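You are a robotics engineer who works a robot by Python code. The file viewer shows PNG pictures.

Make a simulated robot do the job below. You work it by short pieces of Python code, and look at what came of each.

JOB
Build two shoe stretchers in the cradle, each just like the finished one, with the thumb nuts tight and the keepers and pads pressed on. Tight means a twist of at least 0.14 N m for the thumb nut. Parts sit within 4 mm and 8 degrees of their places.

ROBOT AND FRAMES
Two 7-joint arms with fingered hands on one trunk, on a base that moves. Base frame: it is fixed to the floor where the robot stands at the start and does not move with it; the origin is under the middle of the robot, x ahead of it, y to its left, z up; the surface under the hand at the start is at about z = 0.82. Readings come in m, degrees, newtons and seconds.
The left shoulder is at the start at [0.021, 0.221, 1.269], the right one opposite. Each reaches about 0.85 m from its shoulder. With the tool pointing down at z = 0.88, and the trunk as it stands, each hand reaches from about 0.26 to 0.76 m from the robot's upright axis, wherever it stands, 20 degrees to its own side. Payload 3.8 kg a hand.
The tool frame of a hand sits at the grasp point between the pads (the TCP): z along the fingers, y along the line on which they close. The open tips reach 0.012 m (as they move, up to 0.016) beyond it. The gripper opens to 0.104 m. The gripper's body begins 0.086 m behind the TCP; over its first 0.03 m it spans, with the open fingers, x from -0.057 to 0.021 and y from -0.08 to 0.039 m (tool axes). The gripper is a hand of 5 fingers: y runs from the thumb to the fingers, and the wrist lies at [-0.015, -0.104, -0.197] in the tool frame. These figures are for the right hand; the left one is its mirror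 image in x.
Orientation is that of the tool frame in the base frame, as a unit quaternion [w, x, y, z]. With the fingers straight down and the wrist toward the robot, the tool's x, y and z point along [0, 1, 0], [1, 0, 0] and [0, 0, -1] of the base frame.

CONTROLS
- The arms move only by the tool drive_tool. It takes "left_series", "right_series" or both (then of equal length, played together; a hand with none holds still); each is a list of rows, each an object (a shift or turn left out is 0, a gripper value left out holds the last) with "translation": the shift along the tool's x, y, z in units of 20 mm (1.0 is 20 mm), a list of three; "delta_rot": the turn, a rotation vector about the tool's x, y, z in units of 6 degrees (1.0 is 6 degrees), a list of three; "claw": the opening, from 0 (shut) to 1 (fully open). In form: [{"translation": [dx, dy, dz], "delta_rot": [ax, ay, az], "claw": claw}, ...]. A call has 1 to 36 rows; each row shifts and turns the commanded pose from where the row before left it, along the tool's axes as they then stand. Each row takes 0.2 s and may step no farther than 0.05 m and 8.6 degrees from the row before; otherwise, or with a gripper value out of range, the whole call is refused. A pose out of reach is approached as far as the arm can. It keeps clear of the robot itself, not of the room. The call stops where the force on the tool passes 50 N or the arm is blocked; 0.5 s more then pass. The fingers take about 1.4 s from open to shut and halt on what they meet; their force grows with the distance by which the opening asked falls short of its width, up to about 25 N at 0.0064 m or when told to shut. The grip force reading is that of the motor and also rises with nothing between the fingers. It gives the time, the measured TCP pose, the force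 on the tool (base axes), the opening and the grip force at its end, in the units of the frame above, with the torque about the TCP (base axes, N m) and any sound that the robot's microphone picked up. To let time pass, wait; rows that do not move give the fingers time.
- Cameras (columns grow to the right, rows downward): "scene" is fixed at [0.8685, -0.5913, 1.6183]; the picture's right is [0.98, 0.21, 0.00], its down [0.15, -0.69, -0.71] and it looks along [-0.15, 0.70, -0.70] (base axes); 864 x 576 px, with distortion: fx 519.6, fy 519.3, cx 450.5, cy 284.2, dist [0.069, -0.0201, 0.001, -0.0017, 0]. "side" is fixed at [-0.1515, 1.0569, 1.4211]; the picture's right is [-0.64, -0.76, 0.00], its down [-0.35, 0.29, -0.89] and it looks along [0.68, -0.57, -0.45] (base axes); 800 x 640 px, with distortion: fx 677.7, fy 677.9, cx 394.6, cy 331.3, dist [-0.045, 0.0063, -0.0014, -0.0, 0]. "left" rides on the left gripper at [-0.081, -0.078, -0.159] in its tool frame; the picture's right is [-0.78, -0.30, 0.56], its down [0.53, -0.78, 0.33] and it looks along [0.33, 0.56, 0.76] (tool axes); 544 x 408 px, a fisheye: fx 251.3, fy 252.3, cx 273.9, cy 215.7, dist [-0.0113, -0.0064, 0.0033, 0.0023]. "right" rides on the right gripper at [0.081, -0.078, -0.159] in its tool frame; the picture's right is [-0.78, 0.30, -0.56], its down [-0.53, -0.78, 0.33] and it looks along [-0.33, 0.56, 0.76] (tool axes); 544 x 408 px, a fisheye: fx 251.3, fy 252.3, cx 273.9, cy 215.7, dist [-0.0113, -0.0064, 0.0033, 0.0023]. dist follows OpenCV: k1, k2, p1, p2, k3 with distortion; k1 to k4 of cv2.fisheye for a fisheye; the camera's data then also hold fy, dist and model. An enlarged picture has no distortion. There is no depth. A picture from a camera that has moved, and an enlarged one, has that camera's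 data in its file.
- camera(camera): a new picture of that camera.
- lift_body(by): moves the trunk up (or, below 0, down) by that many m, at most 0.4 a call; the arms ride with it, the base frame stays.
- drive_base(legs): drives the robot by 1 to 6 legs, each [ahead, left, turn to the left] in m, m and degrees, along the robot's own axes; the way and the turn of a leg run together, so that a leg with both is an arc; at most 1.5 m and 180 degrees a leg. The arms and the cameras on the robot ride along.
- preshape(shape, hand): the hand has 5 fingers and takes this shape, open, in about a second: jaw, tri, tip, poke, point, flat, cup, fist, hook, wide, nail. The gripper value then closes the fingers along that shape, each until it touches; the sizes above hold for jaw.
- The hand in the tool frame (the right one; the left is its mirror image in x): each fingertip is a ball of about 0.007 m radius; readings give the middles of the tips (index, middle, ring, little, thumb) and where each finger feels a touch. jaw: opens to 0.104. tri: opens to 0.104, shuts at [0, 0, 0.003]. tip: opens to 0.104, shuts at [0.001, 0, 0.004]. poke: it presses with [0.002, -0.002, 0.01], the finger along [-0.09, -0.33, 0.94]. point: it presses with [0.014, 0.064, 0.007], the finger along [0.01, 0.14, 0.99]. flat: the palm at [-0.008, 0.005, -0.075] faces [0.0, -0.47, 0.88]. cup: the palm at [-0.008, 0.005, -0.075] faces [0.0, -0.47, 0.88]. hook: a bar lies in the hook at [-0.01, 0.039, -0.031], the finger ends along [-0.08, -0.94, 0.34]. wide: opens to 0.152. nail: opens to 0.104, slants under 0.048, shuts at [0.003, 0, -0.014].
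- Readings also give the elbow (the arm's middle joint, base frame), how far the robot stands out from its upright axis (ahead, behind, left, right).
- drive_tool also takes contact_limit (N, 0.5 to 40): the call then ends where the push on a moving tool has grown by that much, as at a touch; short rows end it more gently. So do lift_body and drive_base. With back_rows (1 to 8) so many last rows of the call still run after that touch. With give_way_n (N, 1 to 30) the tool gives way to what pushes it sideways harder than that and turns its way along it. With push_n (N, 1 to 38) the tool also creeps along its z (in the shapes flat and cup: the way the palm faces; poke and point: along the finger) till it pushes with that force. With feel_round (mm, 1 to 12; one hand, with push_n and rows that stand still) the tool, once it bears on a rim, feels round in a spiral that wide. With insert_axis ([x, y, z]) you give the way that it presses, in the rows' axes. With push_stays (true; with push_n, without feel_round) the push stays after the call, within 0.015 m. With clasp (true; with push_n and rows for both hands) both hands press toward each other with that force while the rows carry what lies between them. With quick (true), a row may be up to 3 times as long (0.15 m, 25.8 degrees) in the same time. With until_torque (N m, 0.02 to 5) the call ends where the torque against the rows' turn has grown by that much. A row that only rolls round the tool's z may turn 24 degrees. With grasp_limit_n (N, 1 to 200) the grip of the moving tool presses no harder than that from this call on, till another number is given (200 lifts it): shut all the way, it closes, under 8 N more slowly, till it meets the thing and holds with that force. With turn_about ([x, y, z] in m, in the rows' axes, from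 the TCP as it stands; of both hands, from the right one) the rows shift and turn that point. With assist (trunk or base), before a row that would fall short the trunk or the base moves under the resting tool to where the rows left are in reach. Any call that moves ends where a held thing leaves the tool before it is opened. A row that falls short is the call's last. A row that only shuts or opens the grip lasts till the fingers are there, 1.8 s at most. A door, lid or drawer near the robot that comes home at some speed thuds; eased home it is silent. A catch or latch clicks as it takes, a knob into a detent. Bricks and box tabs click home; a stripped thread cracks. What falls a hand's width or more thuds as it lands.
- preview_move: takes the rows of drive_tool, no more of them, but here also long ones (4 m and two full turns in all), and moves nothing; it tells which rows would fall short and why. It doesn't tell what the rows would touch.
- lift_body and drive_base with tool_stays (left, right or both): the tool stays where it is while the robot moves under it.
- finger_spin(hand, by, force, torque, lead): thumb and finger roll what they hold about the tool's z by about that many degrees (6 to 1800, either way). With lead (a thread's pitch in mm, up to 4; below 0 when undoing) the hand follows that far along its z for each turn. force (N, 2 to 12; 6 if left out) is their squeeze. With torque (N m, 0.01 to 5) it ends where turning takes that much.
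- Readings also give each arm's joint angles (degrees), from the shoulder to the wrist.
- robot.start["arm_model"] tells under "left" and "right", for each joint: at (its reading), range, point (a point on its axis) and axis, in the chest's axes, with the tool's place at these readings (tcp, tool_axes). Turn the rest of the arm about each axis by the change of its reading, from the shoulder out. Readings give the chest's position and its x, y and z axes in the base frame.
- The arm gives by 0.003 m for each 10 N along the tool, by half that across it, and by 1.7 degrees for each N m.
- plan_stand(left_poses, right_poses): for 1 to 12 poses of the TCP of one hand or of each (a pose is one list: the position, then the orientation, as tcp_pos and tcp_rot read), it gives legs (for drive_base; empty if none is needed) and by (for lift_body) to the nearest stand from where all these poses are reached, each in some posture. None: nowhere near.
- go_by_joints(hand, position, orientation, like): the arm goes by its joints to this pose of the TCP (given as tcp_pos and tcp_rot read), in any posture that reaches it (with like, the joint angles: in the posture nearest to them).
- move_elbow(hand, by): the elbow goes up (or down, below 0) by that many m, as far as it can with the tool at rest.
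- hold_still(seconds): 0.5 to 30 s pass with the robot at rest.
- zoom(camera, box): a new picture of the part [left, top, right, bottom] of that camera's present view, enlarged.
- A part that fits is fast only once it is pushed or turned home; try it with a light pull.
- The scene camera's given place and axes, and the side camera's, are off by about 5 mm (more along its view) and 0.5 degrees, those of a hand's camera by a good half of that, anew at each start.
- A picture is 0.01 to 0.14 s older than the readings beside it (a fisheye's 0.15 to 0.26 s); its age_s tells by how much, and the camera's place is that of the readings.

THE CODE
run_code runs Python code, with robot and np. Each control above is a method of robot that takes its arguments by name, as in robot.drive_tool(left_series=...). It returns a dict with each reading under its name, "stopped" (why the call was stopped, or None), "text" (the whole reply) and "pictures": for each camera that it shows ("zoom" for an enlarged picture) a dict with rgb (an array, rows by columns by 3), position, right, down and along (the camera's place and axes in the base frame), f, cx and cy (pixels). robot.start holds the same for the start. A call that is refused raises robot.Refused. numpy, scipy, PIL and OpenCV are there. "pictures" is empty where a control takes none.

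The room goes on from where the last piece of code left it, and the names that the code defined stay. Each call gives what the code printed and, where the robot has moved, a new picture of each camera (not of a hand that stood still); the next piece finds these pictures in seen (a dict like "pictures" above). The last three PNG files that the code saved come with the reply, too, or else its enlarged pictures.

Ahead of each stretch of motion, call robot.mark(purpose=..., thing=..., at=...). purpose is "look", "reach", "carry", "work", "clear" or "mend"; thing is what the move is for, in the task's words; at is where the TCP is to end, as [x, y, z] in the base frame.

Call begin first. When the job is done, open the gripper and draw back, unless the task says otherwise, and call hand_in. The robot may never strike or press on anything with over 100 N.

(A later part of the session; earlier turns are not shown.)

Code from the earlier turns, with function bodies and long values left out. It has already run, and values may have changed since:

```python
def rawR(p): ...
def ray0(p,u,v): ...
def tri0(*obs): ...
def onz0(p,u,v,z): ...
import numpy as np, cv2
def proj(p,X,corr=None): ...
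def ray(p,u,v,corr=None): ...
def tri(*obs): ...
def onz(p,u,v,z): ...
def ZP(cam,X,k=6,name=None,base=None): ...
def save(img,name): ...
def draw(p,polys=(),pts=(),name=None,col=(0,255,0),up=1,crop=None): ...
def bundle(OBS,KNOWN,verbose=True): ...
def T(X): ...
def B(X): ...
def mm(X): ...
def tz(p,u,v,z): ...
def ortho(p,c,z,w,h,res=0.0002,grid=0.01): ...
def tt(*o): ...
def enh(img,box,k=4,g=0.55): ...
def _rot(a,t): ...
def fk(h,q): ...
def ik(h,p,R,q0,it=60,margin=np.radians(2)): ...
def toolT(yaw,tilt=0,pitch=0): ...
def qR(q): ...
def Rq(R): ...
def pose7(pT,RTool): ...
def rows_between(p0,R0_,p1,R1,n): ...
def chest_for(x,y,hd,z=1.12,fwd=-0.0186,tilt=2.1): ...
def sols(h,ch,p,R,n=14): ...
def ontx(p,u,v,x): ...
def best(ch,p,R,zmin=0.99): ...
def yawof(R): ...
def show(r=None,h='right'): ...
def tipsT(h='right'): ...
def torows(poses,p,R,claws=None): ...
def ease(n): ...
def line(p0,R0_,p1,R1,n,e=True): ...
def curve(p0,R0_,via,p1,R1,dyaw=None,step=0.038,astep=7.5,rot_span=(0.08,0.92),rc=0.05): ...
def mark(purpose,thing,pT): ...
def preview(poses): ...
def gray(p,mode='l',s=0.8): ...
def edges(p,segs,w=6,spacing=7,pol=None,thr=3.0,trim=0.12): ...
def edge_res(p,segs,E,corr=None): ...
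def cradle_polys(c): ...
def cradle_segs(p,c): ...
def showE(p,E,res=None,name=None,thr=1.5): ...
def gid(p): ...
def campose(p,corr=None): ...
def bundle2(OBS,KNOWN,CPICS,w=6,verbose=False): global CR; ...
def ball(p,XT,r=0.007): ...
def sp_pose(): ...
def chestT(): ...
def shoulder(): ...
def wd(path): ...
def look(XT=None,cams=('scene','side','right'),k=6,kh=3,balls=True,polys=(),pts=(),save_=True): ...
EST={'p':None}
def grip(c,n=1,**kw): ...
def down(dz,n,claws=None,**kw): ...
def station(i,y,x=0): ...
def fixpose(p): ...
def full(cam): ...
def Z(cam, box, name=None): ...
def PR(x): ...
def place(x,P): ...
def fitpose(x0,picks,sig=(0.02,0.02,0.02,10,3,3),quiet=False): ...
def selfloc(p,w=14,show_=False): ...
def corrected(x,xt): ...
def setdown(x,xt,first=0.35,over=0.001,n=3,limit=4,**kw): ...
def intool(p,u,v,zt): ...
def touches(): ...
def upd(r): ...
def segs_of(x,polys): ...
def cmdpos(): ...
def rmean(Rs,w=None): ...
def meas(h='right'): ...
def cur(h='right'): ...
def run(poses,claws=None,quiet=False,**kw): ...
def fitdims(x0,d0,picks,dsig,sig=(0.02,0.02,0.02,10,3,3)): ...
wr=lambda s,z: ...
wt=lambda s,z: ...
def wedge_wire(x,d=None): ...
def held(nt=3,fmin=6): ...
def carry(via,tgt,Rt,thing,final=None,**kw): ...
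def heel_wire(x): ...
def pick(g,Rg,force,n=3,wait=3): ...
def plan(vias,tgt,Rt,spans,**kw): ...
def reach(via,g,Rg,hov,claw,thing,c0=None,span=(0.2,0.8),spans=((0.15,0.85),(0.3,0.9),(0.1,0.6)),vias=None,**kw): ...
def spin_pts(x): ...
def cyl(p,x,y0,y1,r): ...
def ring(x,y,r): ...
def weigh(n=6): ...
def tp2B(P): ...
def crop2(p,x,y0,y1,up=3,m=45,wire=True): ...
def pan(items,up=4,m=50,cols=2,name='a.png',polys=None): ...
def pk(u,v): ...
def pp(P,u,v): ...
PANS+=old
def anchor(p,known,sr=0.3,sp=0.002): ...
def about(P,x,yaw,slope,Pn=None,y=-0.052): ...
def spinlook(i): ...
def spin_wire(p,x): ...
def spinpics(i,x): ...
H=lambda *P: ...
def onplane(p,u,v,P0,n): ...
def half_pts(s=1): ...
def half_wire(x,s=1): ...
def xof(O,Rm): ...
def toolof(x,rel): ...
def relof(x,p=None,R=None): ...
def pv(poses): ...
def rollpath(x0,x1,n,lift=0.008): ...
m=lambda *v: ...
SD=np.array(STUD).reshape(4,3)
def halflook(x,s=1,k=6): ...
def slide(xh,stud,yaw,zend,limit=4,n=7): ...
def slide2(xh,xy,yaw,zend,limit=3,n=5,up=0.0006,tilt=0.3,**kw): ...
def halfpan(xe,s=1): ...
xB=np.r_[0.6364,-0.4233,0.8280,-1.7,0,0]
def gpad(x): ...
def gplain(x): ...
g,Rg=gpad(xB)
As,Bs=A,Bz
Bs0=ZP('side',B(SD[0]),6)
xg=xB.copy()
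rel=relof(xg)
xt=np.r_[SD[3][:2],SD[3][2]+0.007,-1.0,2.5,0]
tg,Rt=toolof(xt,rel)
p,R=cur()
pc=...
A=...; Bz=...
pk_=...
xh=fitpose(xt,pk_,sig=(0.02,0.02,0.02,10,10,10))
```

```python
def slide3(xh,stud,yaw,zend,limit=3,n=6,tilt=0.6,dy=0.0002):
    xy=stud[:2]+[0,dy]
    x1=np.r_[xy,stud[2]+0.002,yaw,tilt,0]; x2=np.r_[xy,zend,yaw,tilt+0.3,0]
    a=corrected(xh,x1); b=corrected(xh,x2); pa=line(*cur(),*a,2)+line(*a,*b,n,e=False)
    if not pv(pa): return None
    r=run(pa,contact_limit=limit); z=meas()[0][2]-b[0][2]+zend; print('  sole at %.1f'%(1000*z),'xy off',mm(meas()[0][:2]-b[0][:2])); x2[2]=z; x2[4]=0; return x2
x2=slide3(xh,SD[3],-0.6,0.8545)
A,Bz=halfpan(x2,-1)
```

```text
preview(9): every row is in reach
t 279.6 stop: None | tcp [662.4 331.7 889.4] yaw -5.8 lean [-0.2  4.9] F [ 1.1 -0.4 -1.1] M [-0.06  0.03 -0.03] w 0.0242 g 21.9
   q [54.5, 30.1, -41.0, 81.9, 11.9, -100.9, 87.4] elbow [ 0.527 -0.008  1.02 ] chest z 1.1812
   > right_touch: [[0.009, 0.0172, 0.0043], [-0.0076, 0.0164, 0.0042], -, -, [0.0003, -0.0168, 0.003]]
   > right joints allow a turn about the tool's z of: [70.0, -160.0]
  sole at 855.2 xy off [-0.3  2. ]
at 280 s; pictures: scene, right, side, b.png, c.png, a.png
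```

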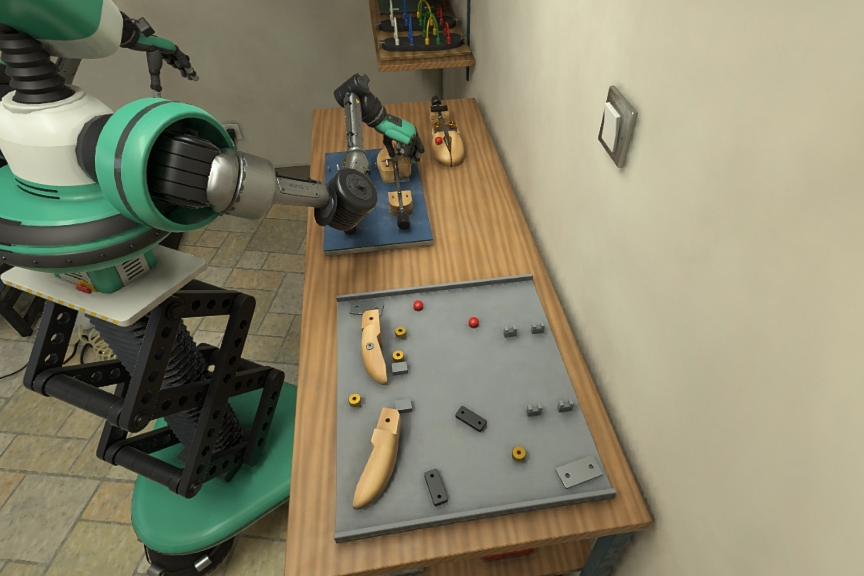

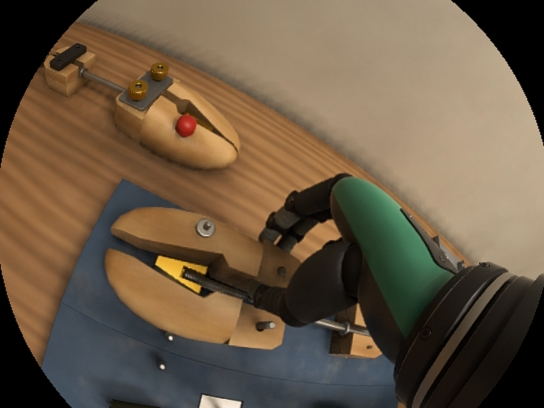

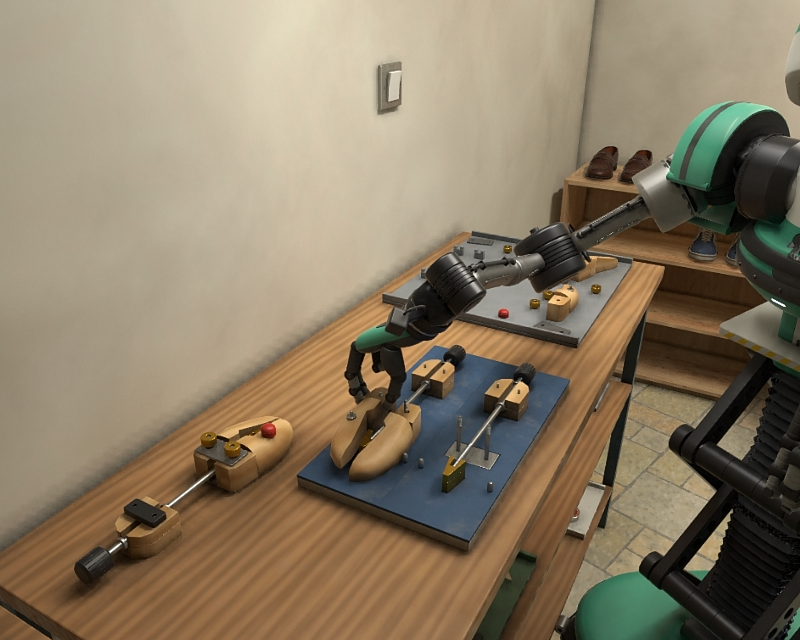

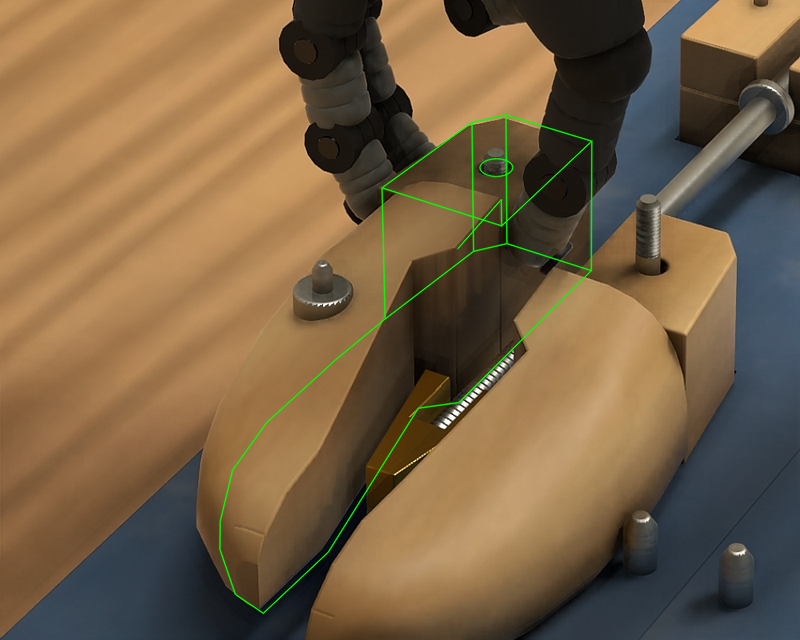

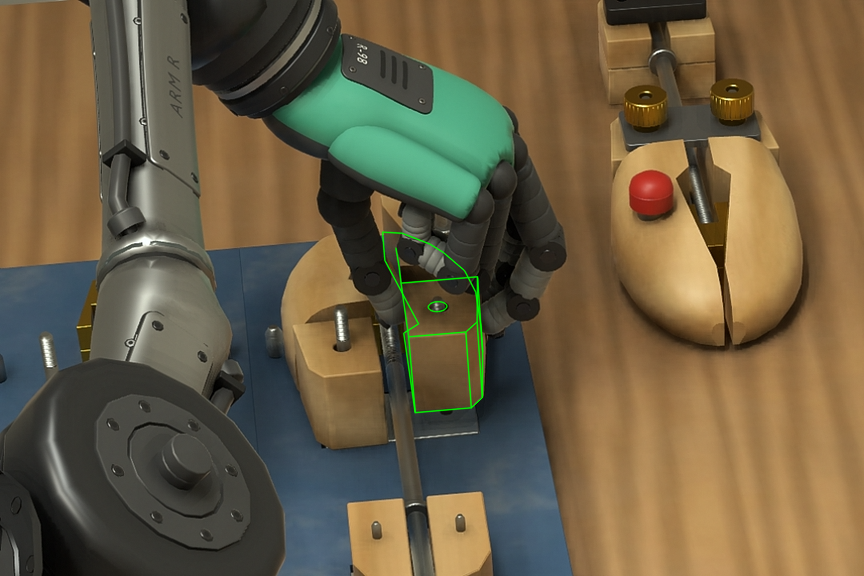

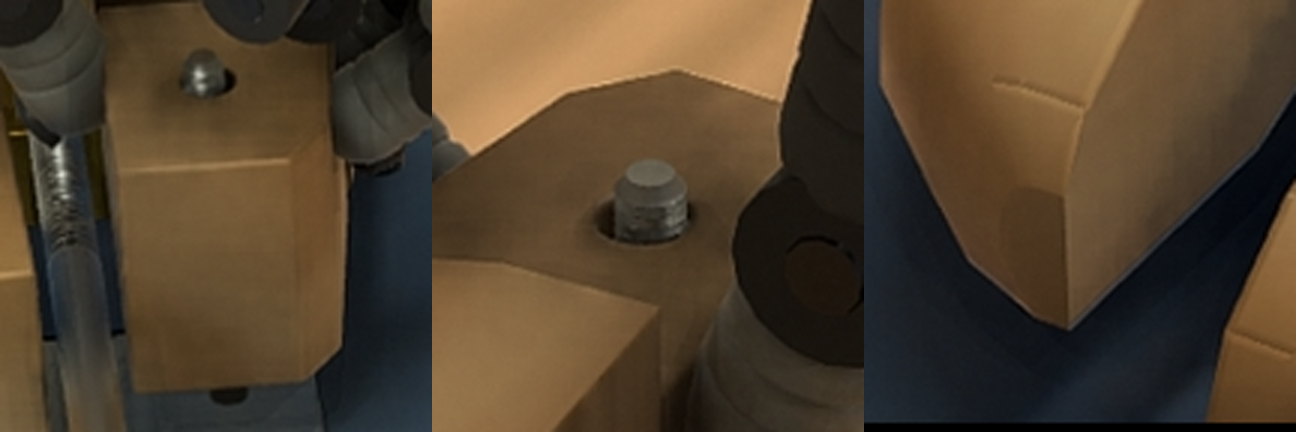

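```python
p,R=cur(); mark('clear','toe half with the pad stud',p+[0,0,0.03])
r=run([(p+[0.0008,0,0],R)],claws=[0.33],quiet=True); r=grip(0.365,n=1,quiet=True)
p,R=cur(); r=run(line(p,R,p+[0,0,0.026],R,2))
xF=np.r_[SD[3][:2],0.8403,-0.6,0,0]; A,Bz=halfpan(xF,-1)
```

```text
t 282.4 stop: None | tcp [663.6 332.6 915.4] yaw -5.8 lean [-0.2  4.9] F [-0.1  0.7  0.3] M [-0.01 -0.01 -0.02] w 0.0362 g 0.1
   q [56.5, 30.2, -39.9, 83.0, 12.4, -103.6, 85.8] elbow [ 0.529 -0.006  1.03 ] chest z 1.1812
   > right joints allow a turn about the tool's z of: [70.0, -160.0]
at 282 s; pictures: scene, right, side, b.png, c.png, a.png
```

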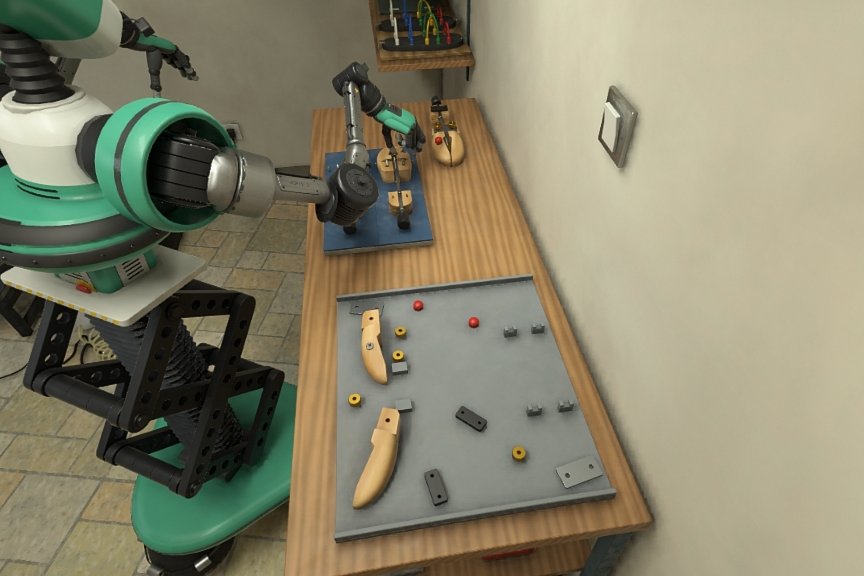

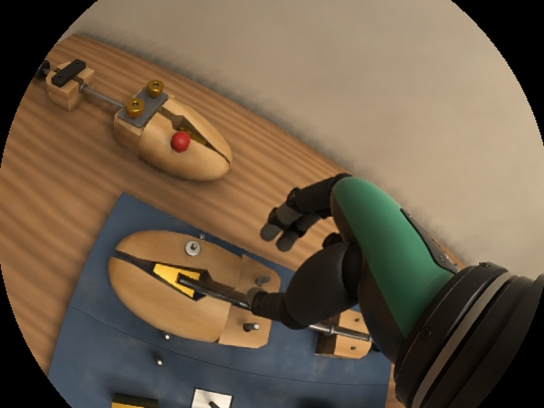

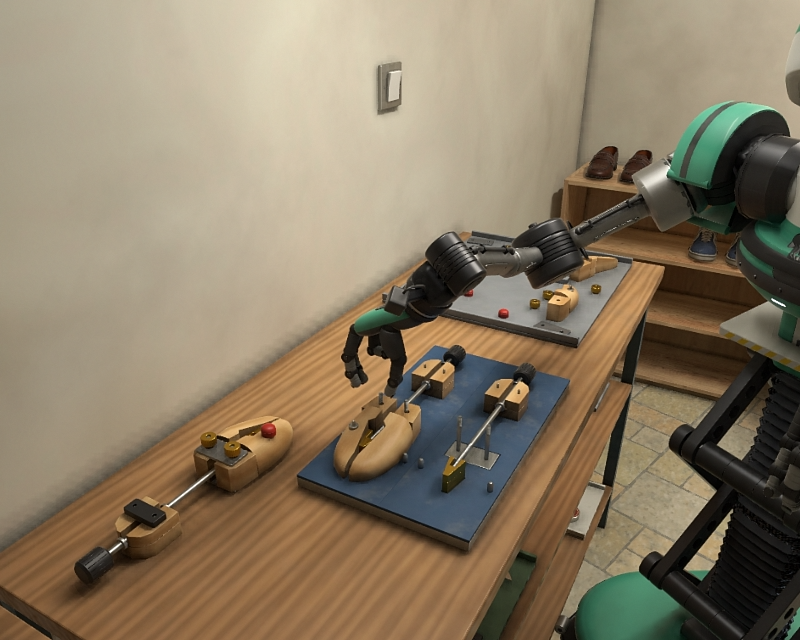

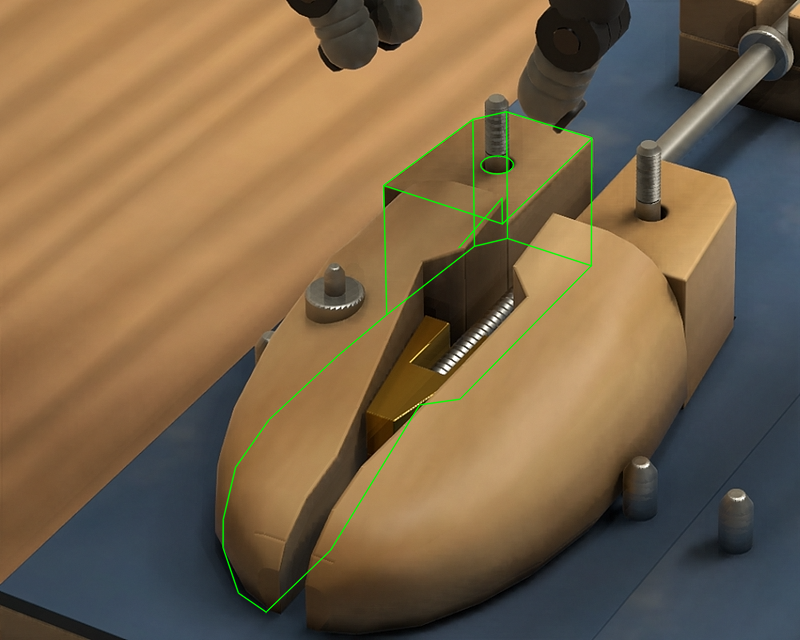

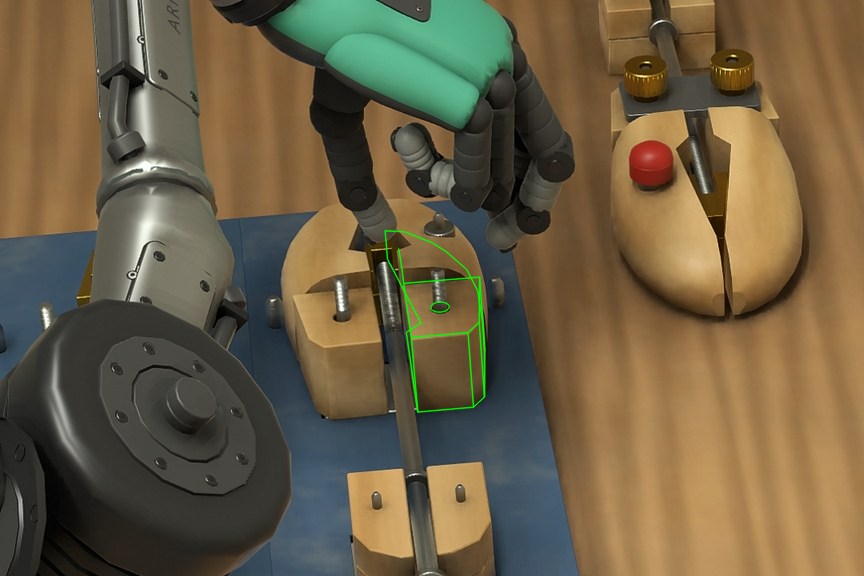

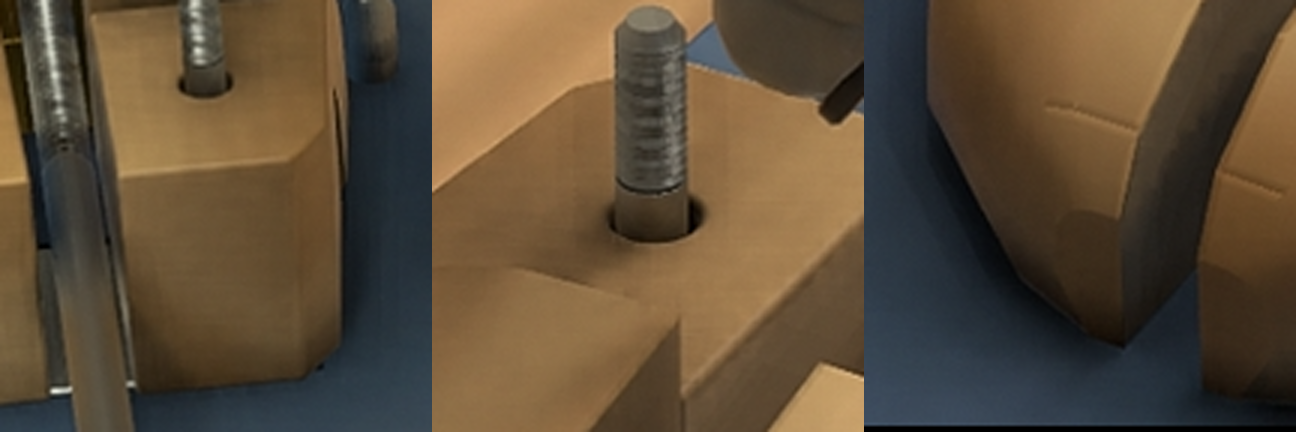

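```python
xC=np.r_[0.5643,-0.4147,0.8280,160,0,0]; xA=np.r_[0.5486,-0.1900,0.8280,181,0,0]
Ac=ZP('scene',B(place(xC,m(0,50,20))),5); Aa=ZP('scene',B(place(xA,m(0,45,20))),6)
draw(Ac,half_wire(xC,1),name='a.png',up=1.5); draw(Aa,half_wire(xA,-1),name='b.png',up=1.5)
g,Rg=gplain(xC); hv=g+[0,0,0.022]; p,R=cur()
for via in ([p+[0,-0.01,0.025],[0.70,0.05,0.94],[0.64,-0.25,0.935],hv+[0.005,0.012,0.035]],[p+[0,-0.01,0.025],[0.66,0.05,0.94],hv+[0.005,0.02,0.04]]):
  for sp in [(0.08,0.92),(0.05,0.7)]:
    path=curve(p,R,via,hv,Rg,dyaw=yawof(Rg)-yawof(R),rc=0.05,rot_span=sp,astep=8); print(len(path),wd(path).min(),wd(path).max()); pv(path+[(g,Rg)])
```

```text
33 0.35 0.5
preview(35): every row is in reach
42 0.37 0.5
preview(22): every row is in reach
33 0.32 0.5
preview(35): every row is in reach
42 0.35 0.5
preview(22): every row is in reach
at 282 s; pictures: scene, side, a.png, b.png
```

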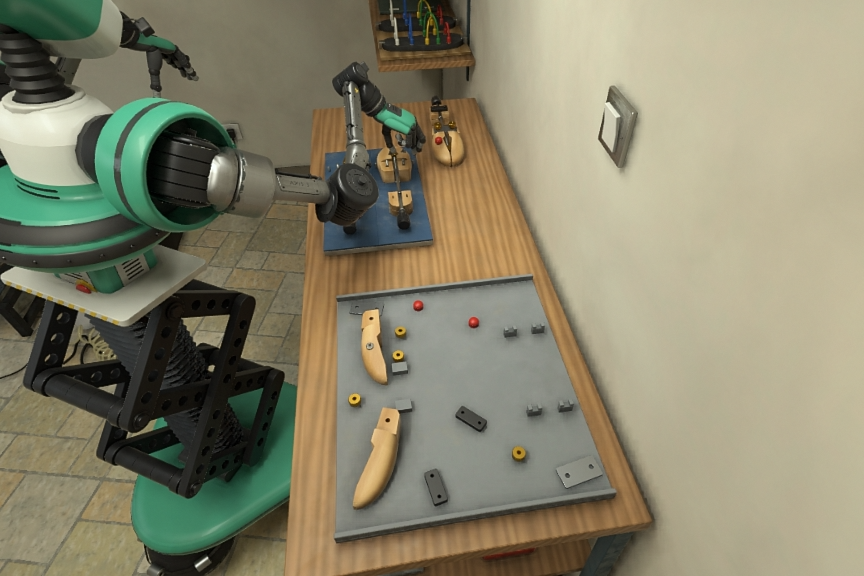

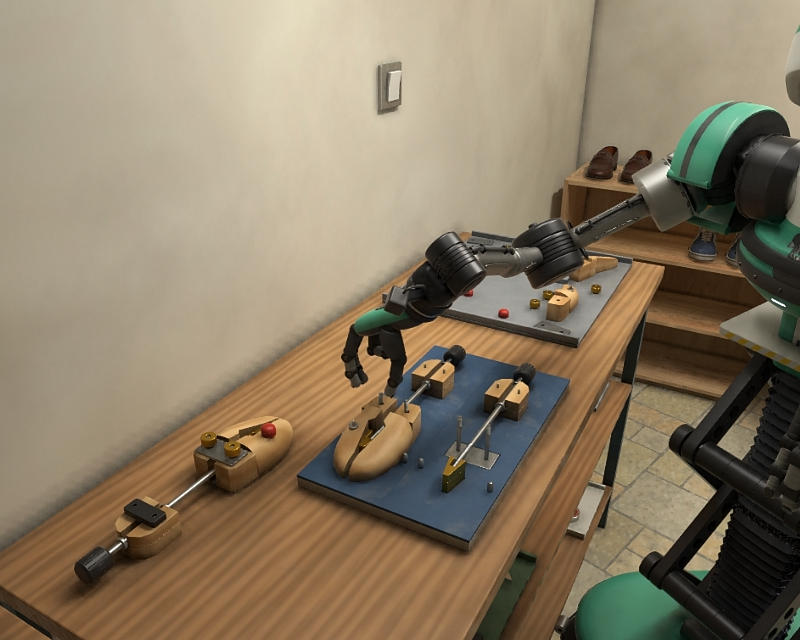

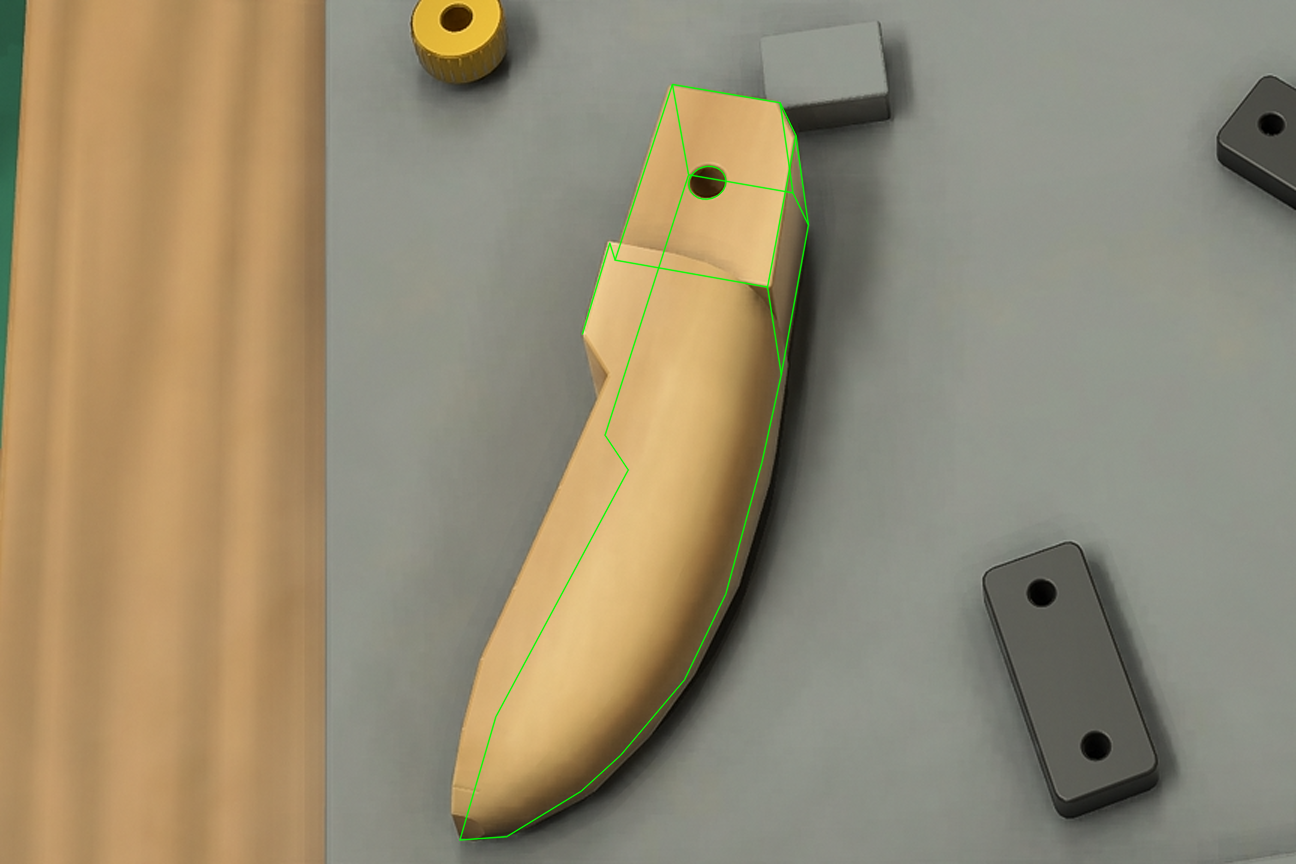

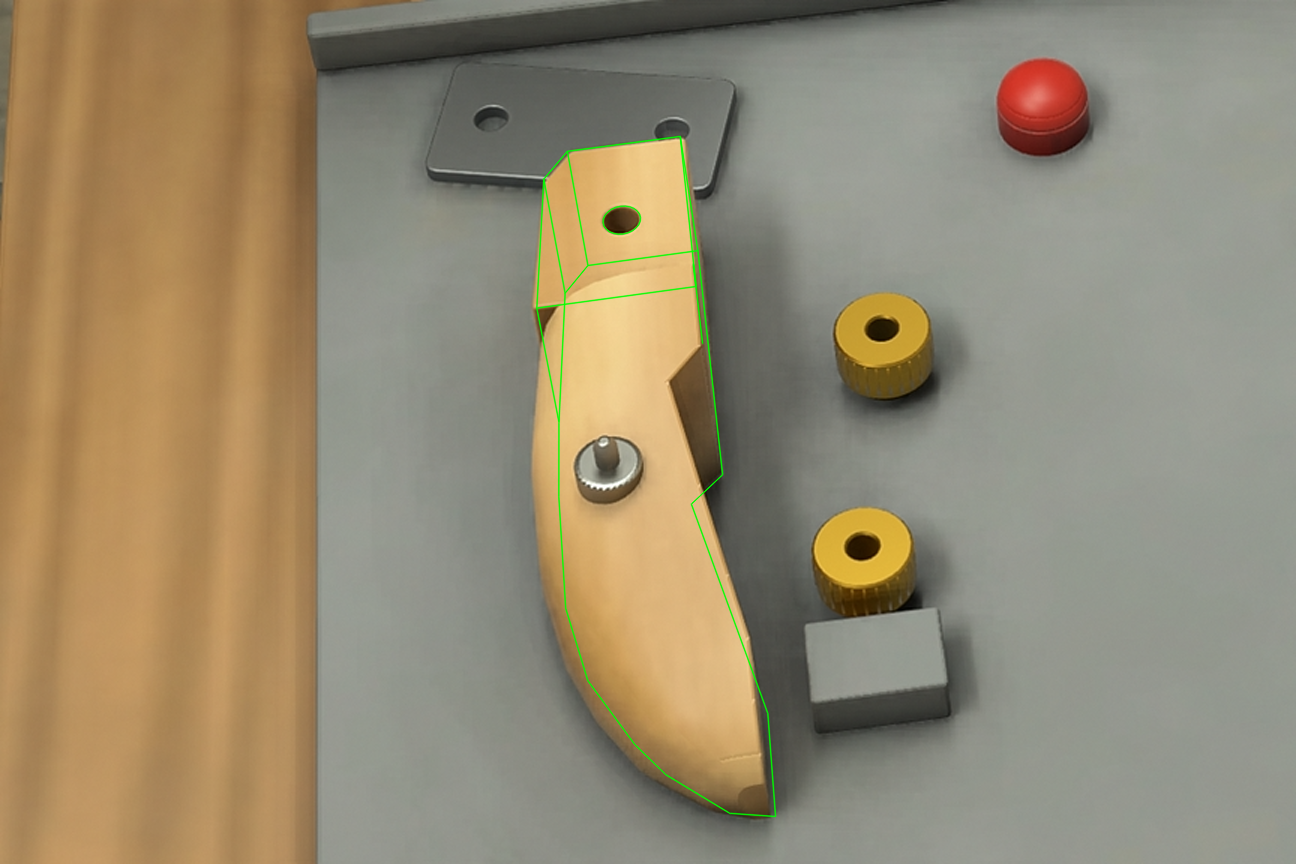

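```python
p,R=cur()
path=curve(p,R,[p+[0,-0.01,0.025],[0.66,0.05,0.94],hv+[0.005,0.02,0.04]],hv,Rg,dyaw=yawof(Rg)-yawof(R),rc=0.05,rot_span=(0.05,0.92),astep=8.2)
rel=relof(xC,g,Rg); xt=np.r_[SD[0][:2],SD[0][2]+0.007,1.3,3.0,0]; tg,Rt=toolof(xt,rel)
back=curve(g,Rg,[g+[0.003,0,0.08],[0.65,-0.05,0.955],[0.58,0.22,0.958],tg+[0.006,-0.012,0.014]],tg,Rt,dyaw=yawof(Rt)-yawof(Rg),rc=0.05,rot_span=(0.14,0.92),astep=8.2)
print(len(path),len(back),wd(back).min())
ok=pv(path+[(g,Rg)]+back+[(tg-[0,0,0.064],Rt)])
if ok:
    n=len(path); mark('reach','toe half',g); r=run(path,claws=[0.365 if i<3 else 0.45 for i in range(n)]); print(mm(hv))
    L=look(g+[0,0,0.01],k=6,kh=2.5,polys=[T(P) for P in half_wire(xC)])
```

```text
31 32 0.29
preview(33): every row is in reach
t 289.6 stop: None | tcp [ 559.8 -432.4  885.4] yaw 164.0 lean [-0.  0.] F [-0.9 -0.6  0.7] M [-0.03  0.    0.01] w 0.0439 g 0.0
   q [78.7, 140.8, -109.2, 85.9, 115.3, -97.9, -168.9] elbow [ 0.378 -0.401  1.232] chest z 1.1813
   > right joints allow a turn about the tool's z of: [70.0, -10.0]
[ 559.2 -430.9  884.3]
at 290 s; pictures: scene, right, side, a.png, b.png, c.png
```

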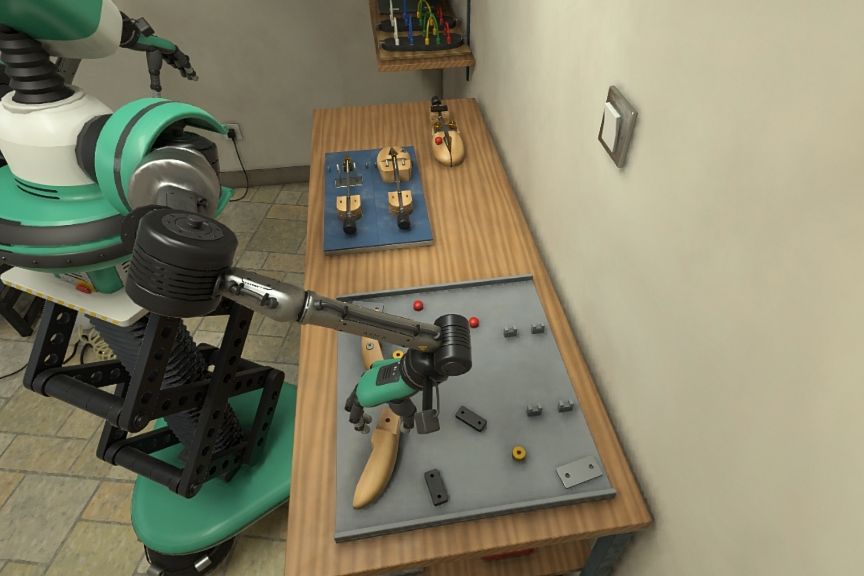

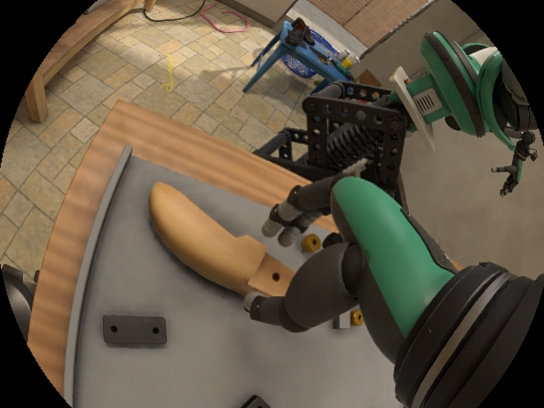

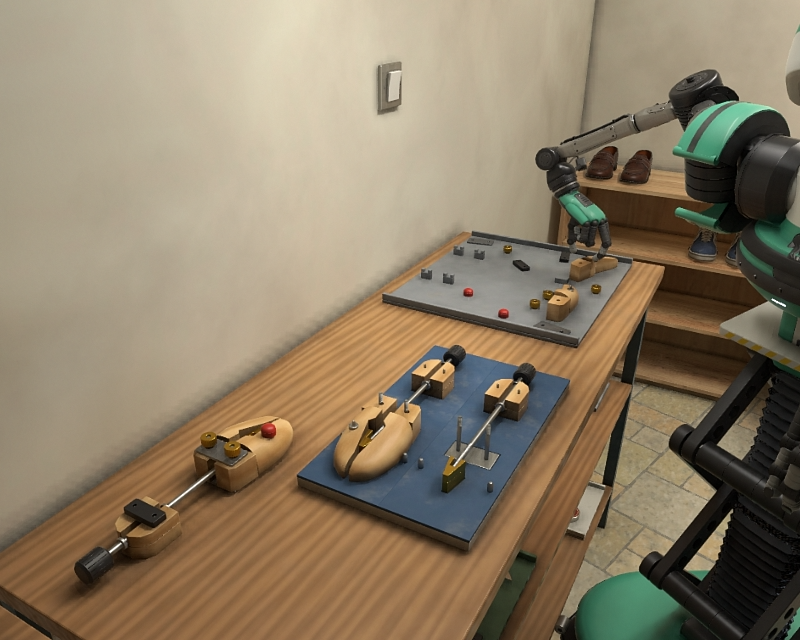

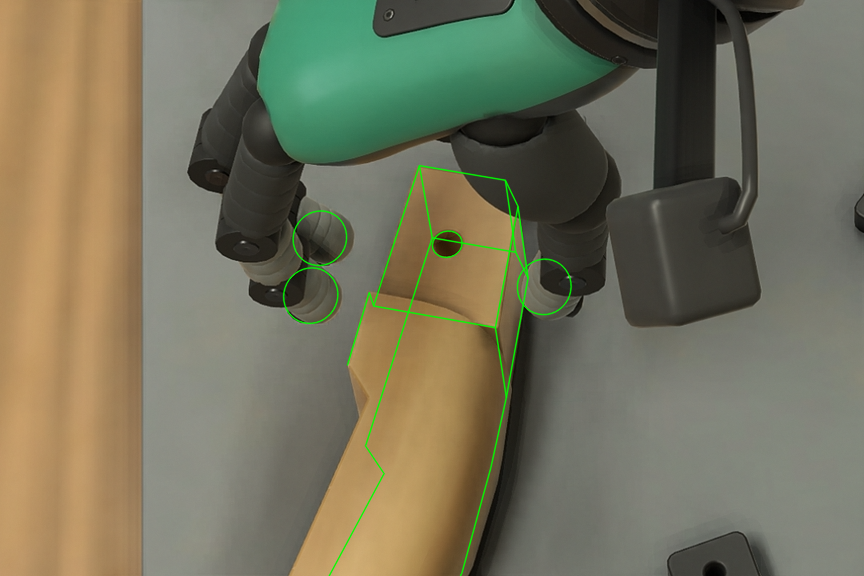

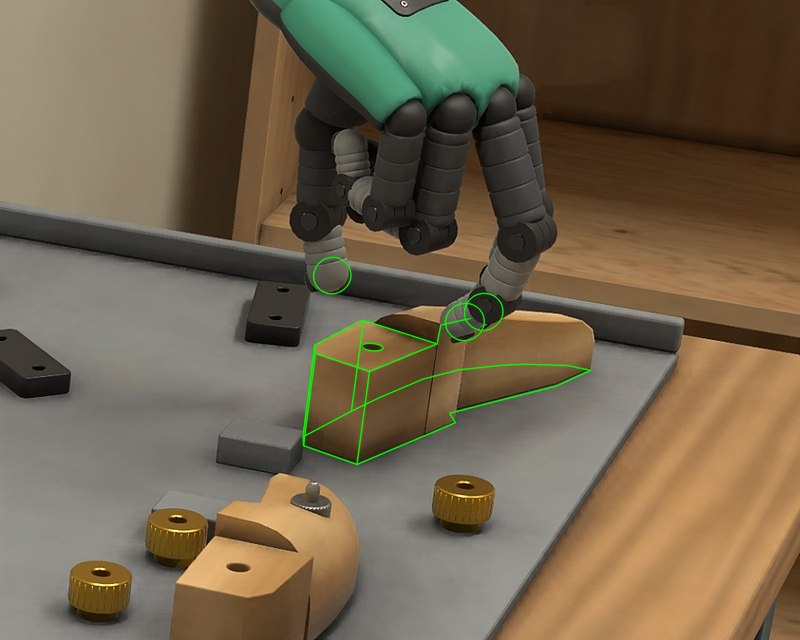

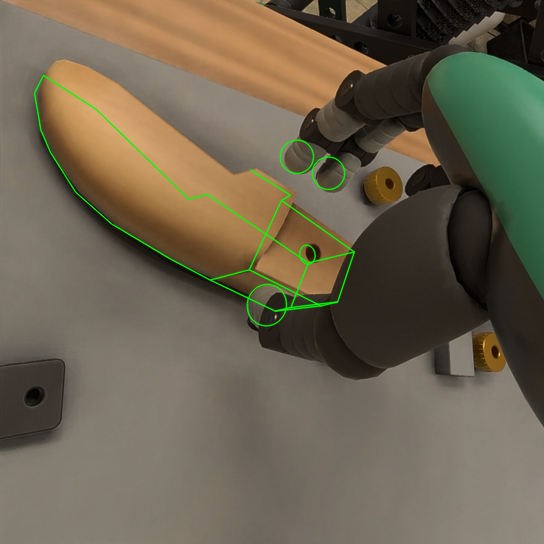

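```python
p,R=cur()
r=run(line(p,R,g+[0,0,0.012],Rg,2)+line(g+[0,0,0.012],Rg,g,Rg,2),quiet=True)
r=grip(0,n=4,grasp_limit_n=22); print(mm(g))
if held(3,15):
    rel=relof(xC); print(mm(rel[0])); tg,Rt=toolof(xt,rel); p,R=cur()
    back=curve(p,R,[p+[0.003,0,0.08],[0.65,-0.05,0.955],[0.58,0.22,0.958],tg+[0.006,-0.012,0.014]],tg,Rt,dyaw=yawof(Rt)-yawof(R),rc=0.05,rot_span=(0.14,0.92),astep=8.2)
    if pv(back):
        mark('carry','toe half',tg-[0,0,0.062]); r=run(back+[back[-1]])
        xe=xt.copy(); xe[4]=0; A,Bz=halfpan(xe,1)
```

```text
t 292.5 stop: None | tcp [ 559.8 -430.5  862.5] yaw 164.0 lean [-0.  0.] F [ 0.1 -0.1  0.3] M [ 0.03  0.06 -0.04] w 0.026 g 21.8
   q [80.8, 139.2, -112.7, 84.9, 114.6, -95.4, -168.8] elbow [ 0.38  -0.402  1.221] chest z 1.1813
   > right_mean force: [-0.15, -0.07, 0.19]
   > right_touch: [[0.0105, 0.0181, 0.0042], [-0.0089, 0.0153, 0.004], -, -, [0.0001, -0.0178, 0.0025]]
   > right joints allow a turn about the tool's z of: [80.0, -10.0]
[ 559.2 -430.9  862.3]
[-1.2 16.4 34.5]
preview(33): every row is in reach
t 299.9 stop: None | tcp [489.9 335.6 938.8] yaw 5.4 lean [-0.3  3. ] F [-0.8 -0.2 -1.7] M [-0.06  0.01 -0.01] w 0.0249 g 22.3
   q [78.8, 33.8, -77.1, 103.6, 40.9, -110.8, 112.6] elbow [0.552 0.02  1.106] chest z 1.1813
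   > right_touch: [[0.0092, 0.0171, 0.0035], [-0.0078, 0.0155, 0.0032], -, -, [0.0, -0.0177, 0.0032]]
   > right joints allow a turn about the tool's z of: [70.0, -260.0]
at 300 s; pictures: scene, right, side, b.png, c.png, a.png
```

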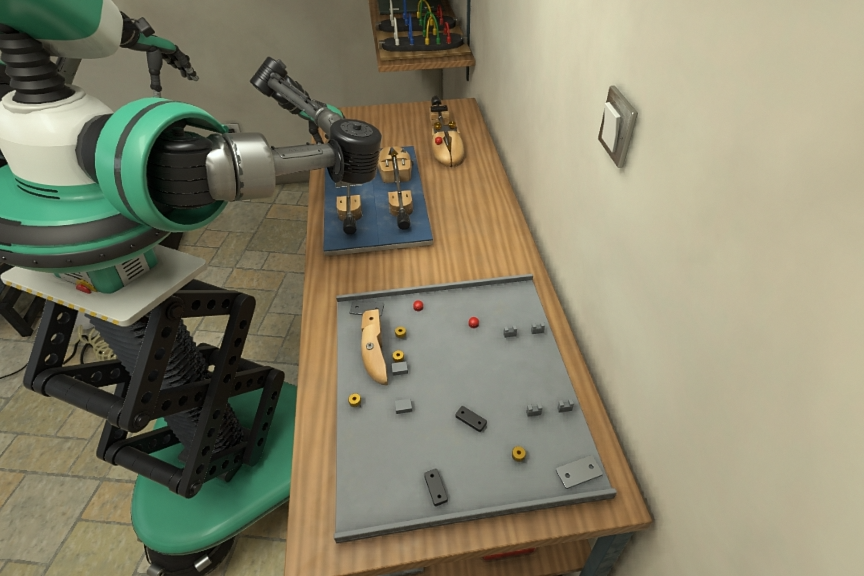

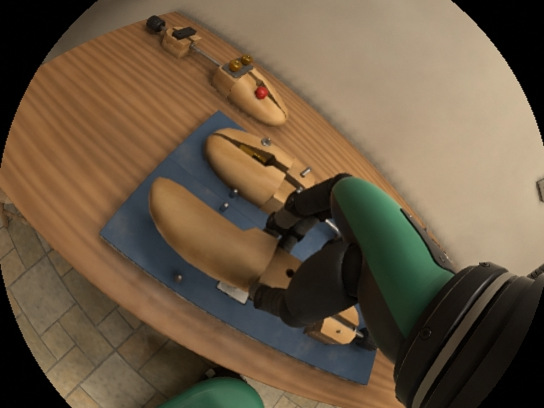

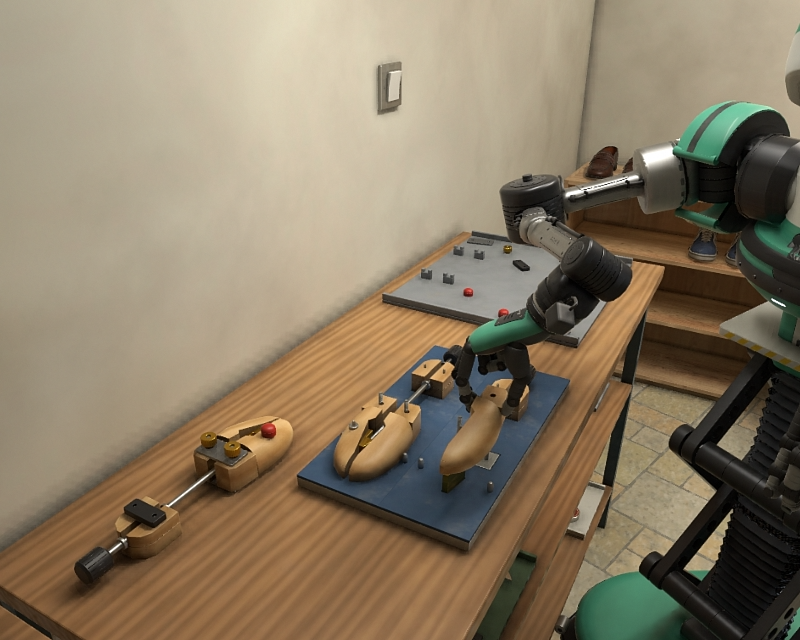

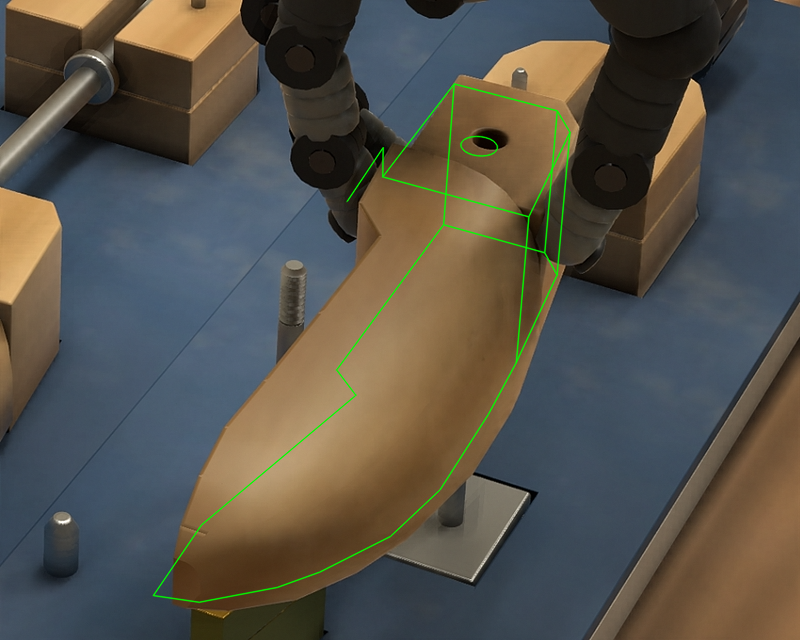

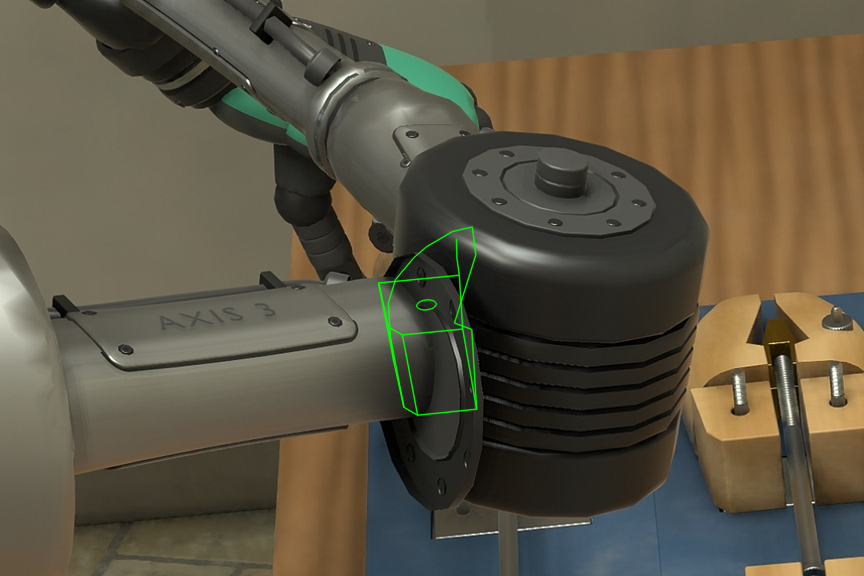

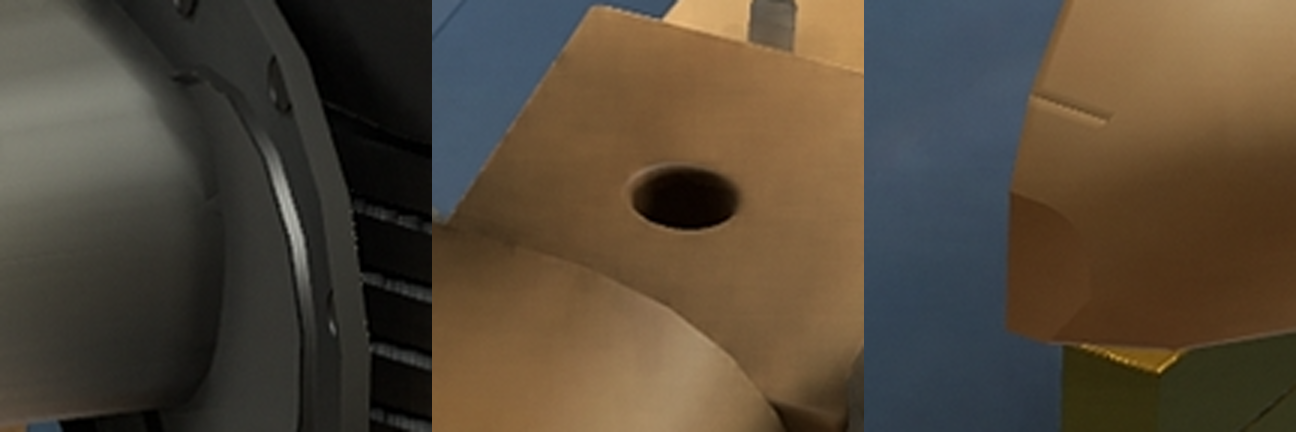

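```python
r=upd(robot.hold_still(seconds=0.5)); show()
GP=np.array([np.r_[station(i,0.060,x),0.855] for i in(0,1) for x in(-0.05,0.05)])
Bg=ZP('side',B([0.52,0.37,0.85]),4.5)
HF=full('right')
LM={'gp0':GP[0],'gp1':GP[1],'gp2':GP[2],'sd2':SD[2],'sd3':SD[3],'cr':np.r_[station(0,0,-0.033)+[0,0.017],0.8403]}
Cz={k:ZP('right',B(v),6,base=HF) for k,v in LM.items()}
C=ZP('right',B(place(xe,m(0,15,38))),5,base=HF); Ct=ZP('right',B(place(xe,m(10,120,5))),5,base=HF)
cross=lambda X:[B(np.array([X-d,X+d])) for d in np.eye(3)[:2]*0.0015]
pan([(Cz[k],v) for k,v in LM.items()]+[(Bg,g_) for g_ in GP[:3]],up=4,m=45,cols=3,polys=sum([cross(v) for v in LM.values()],[]),name='b.png'); P1=list(PANS)
pan([(C,place(xe,m(0,12,38))),(Ct,place(xe,m(10,120,5))),(Bz,place(xe,m(0,0,38))),(Bz,place(xe,m(12,122,3)))],up=2,m=140,cols=2,name='a.png'); P2=list(PANS)
```

```text
t 300.4 stop: None | tcp [489.9 335.6 938.8] yaw 5.4 lean [-0.3  3. ] F [ 0.6 -0.6 -0.8] M [-0.06  0.02  0.03] w 0.0249 g 22.0
   q [78.7, 33.9, -77.0, 103.7, 40.9, -110.8, 112.6] elbow [0.551 0.017 1.104] chest z 1.1813
at 300 s; pictures: scene, side, b.png, a.png
```

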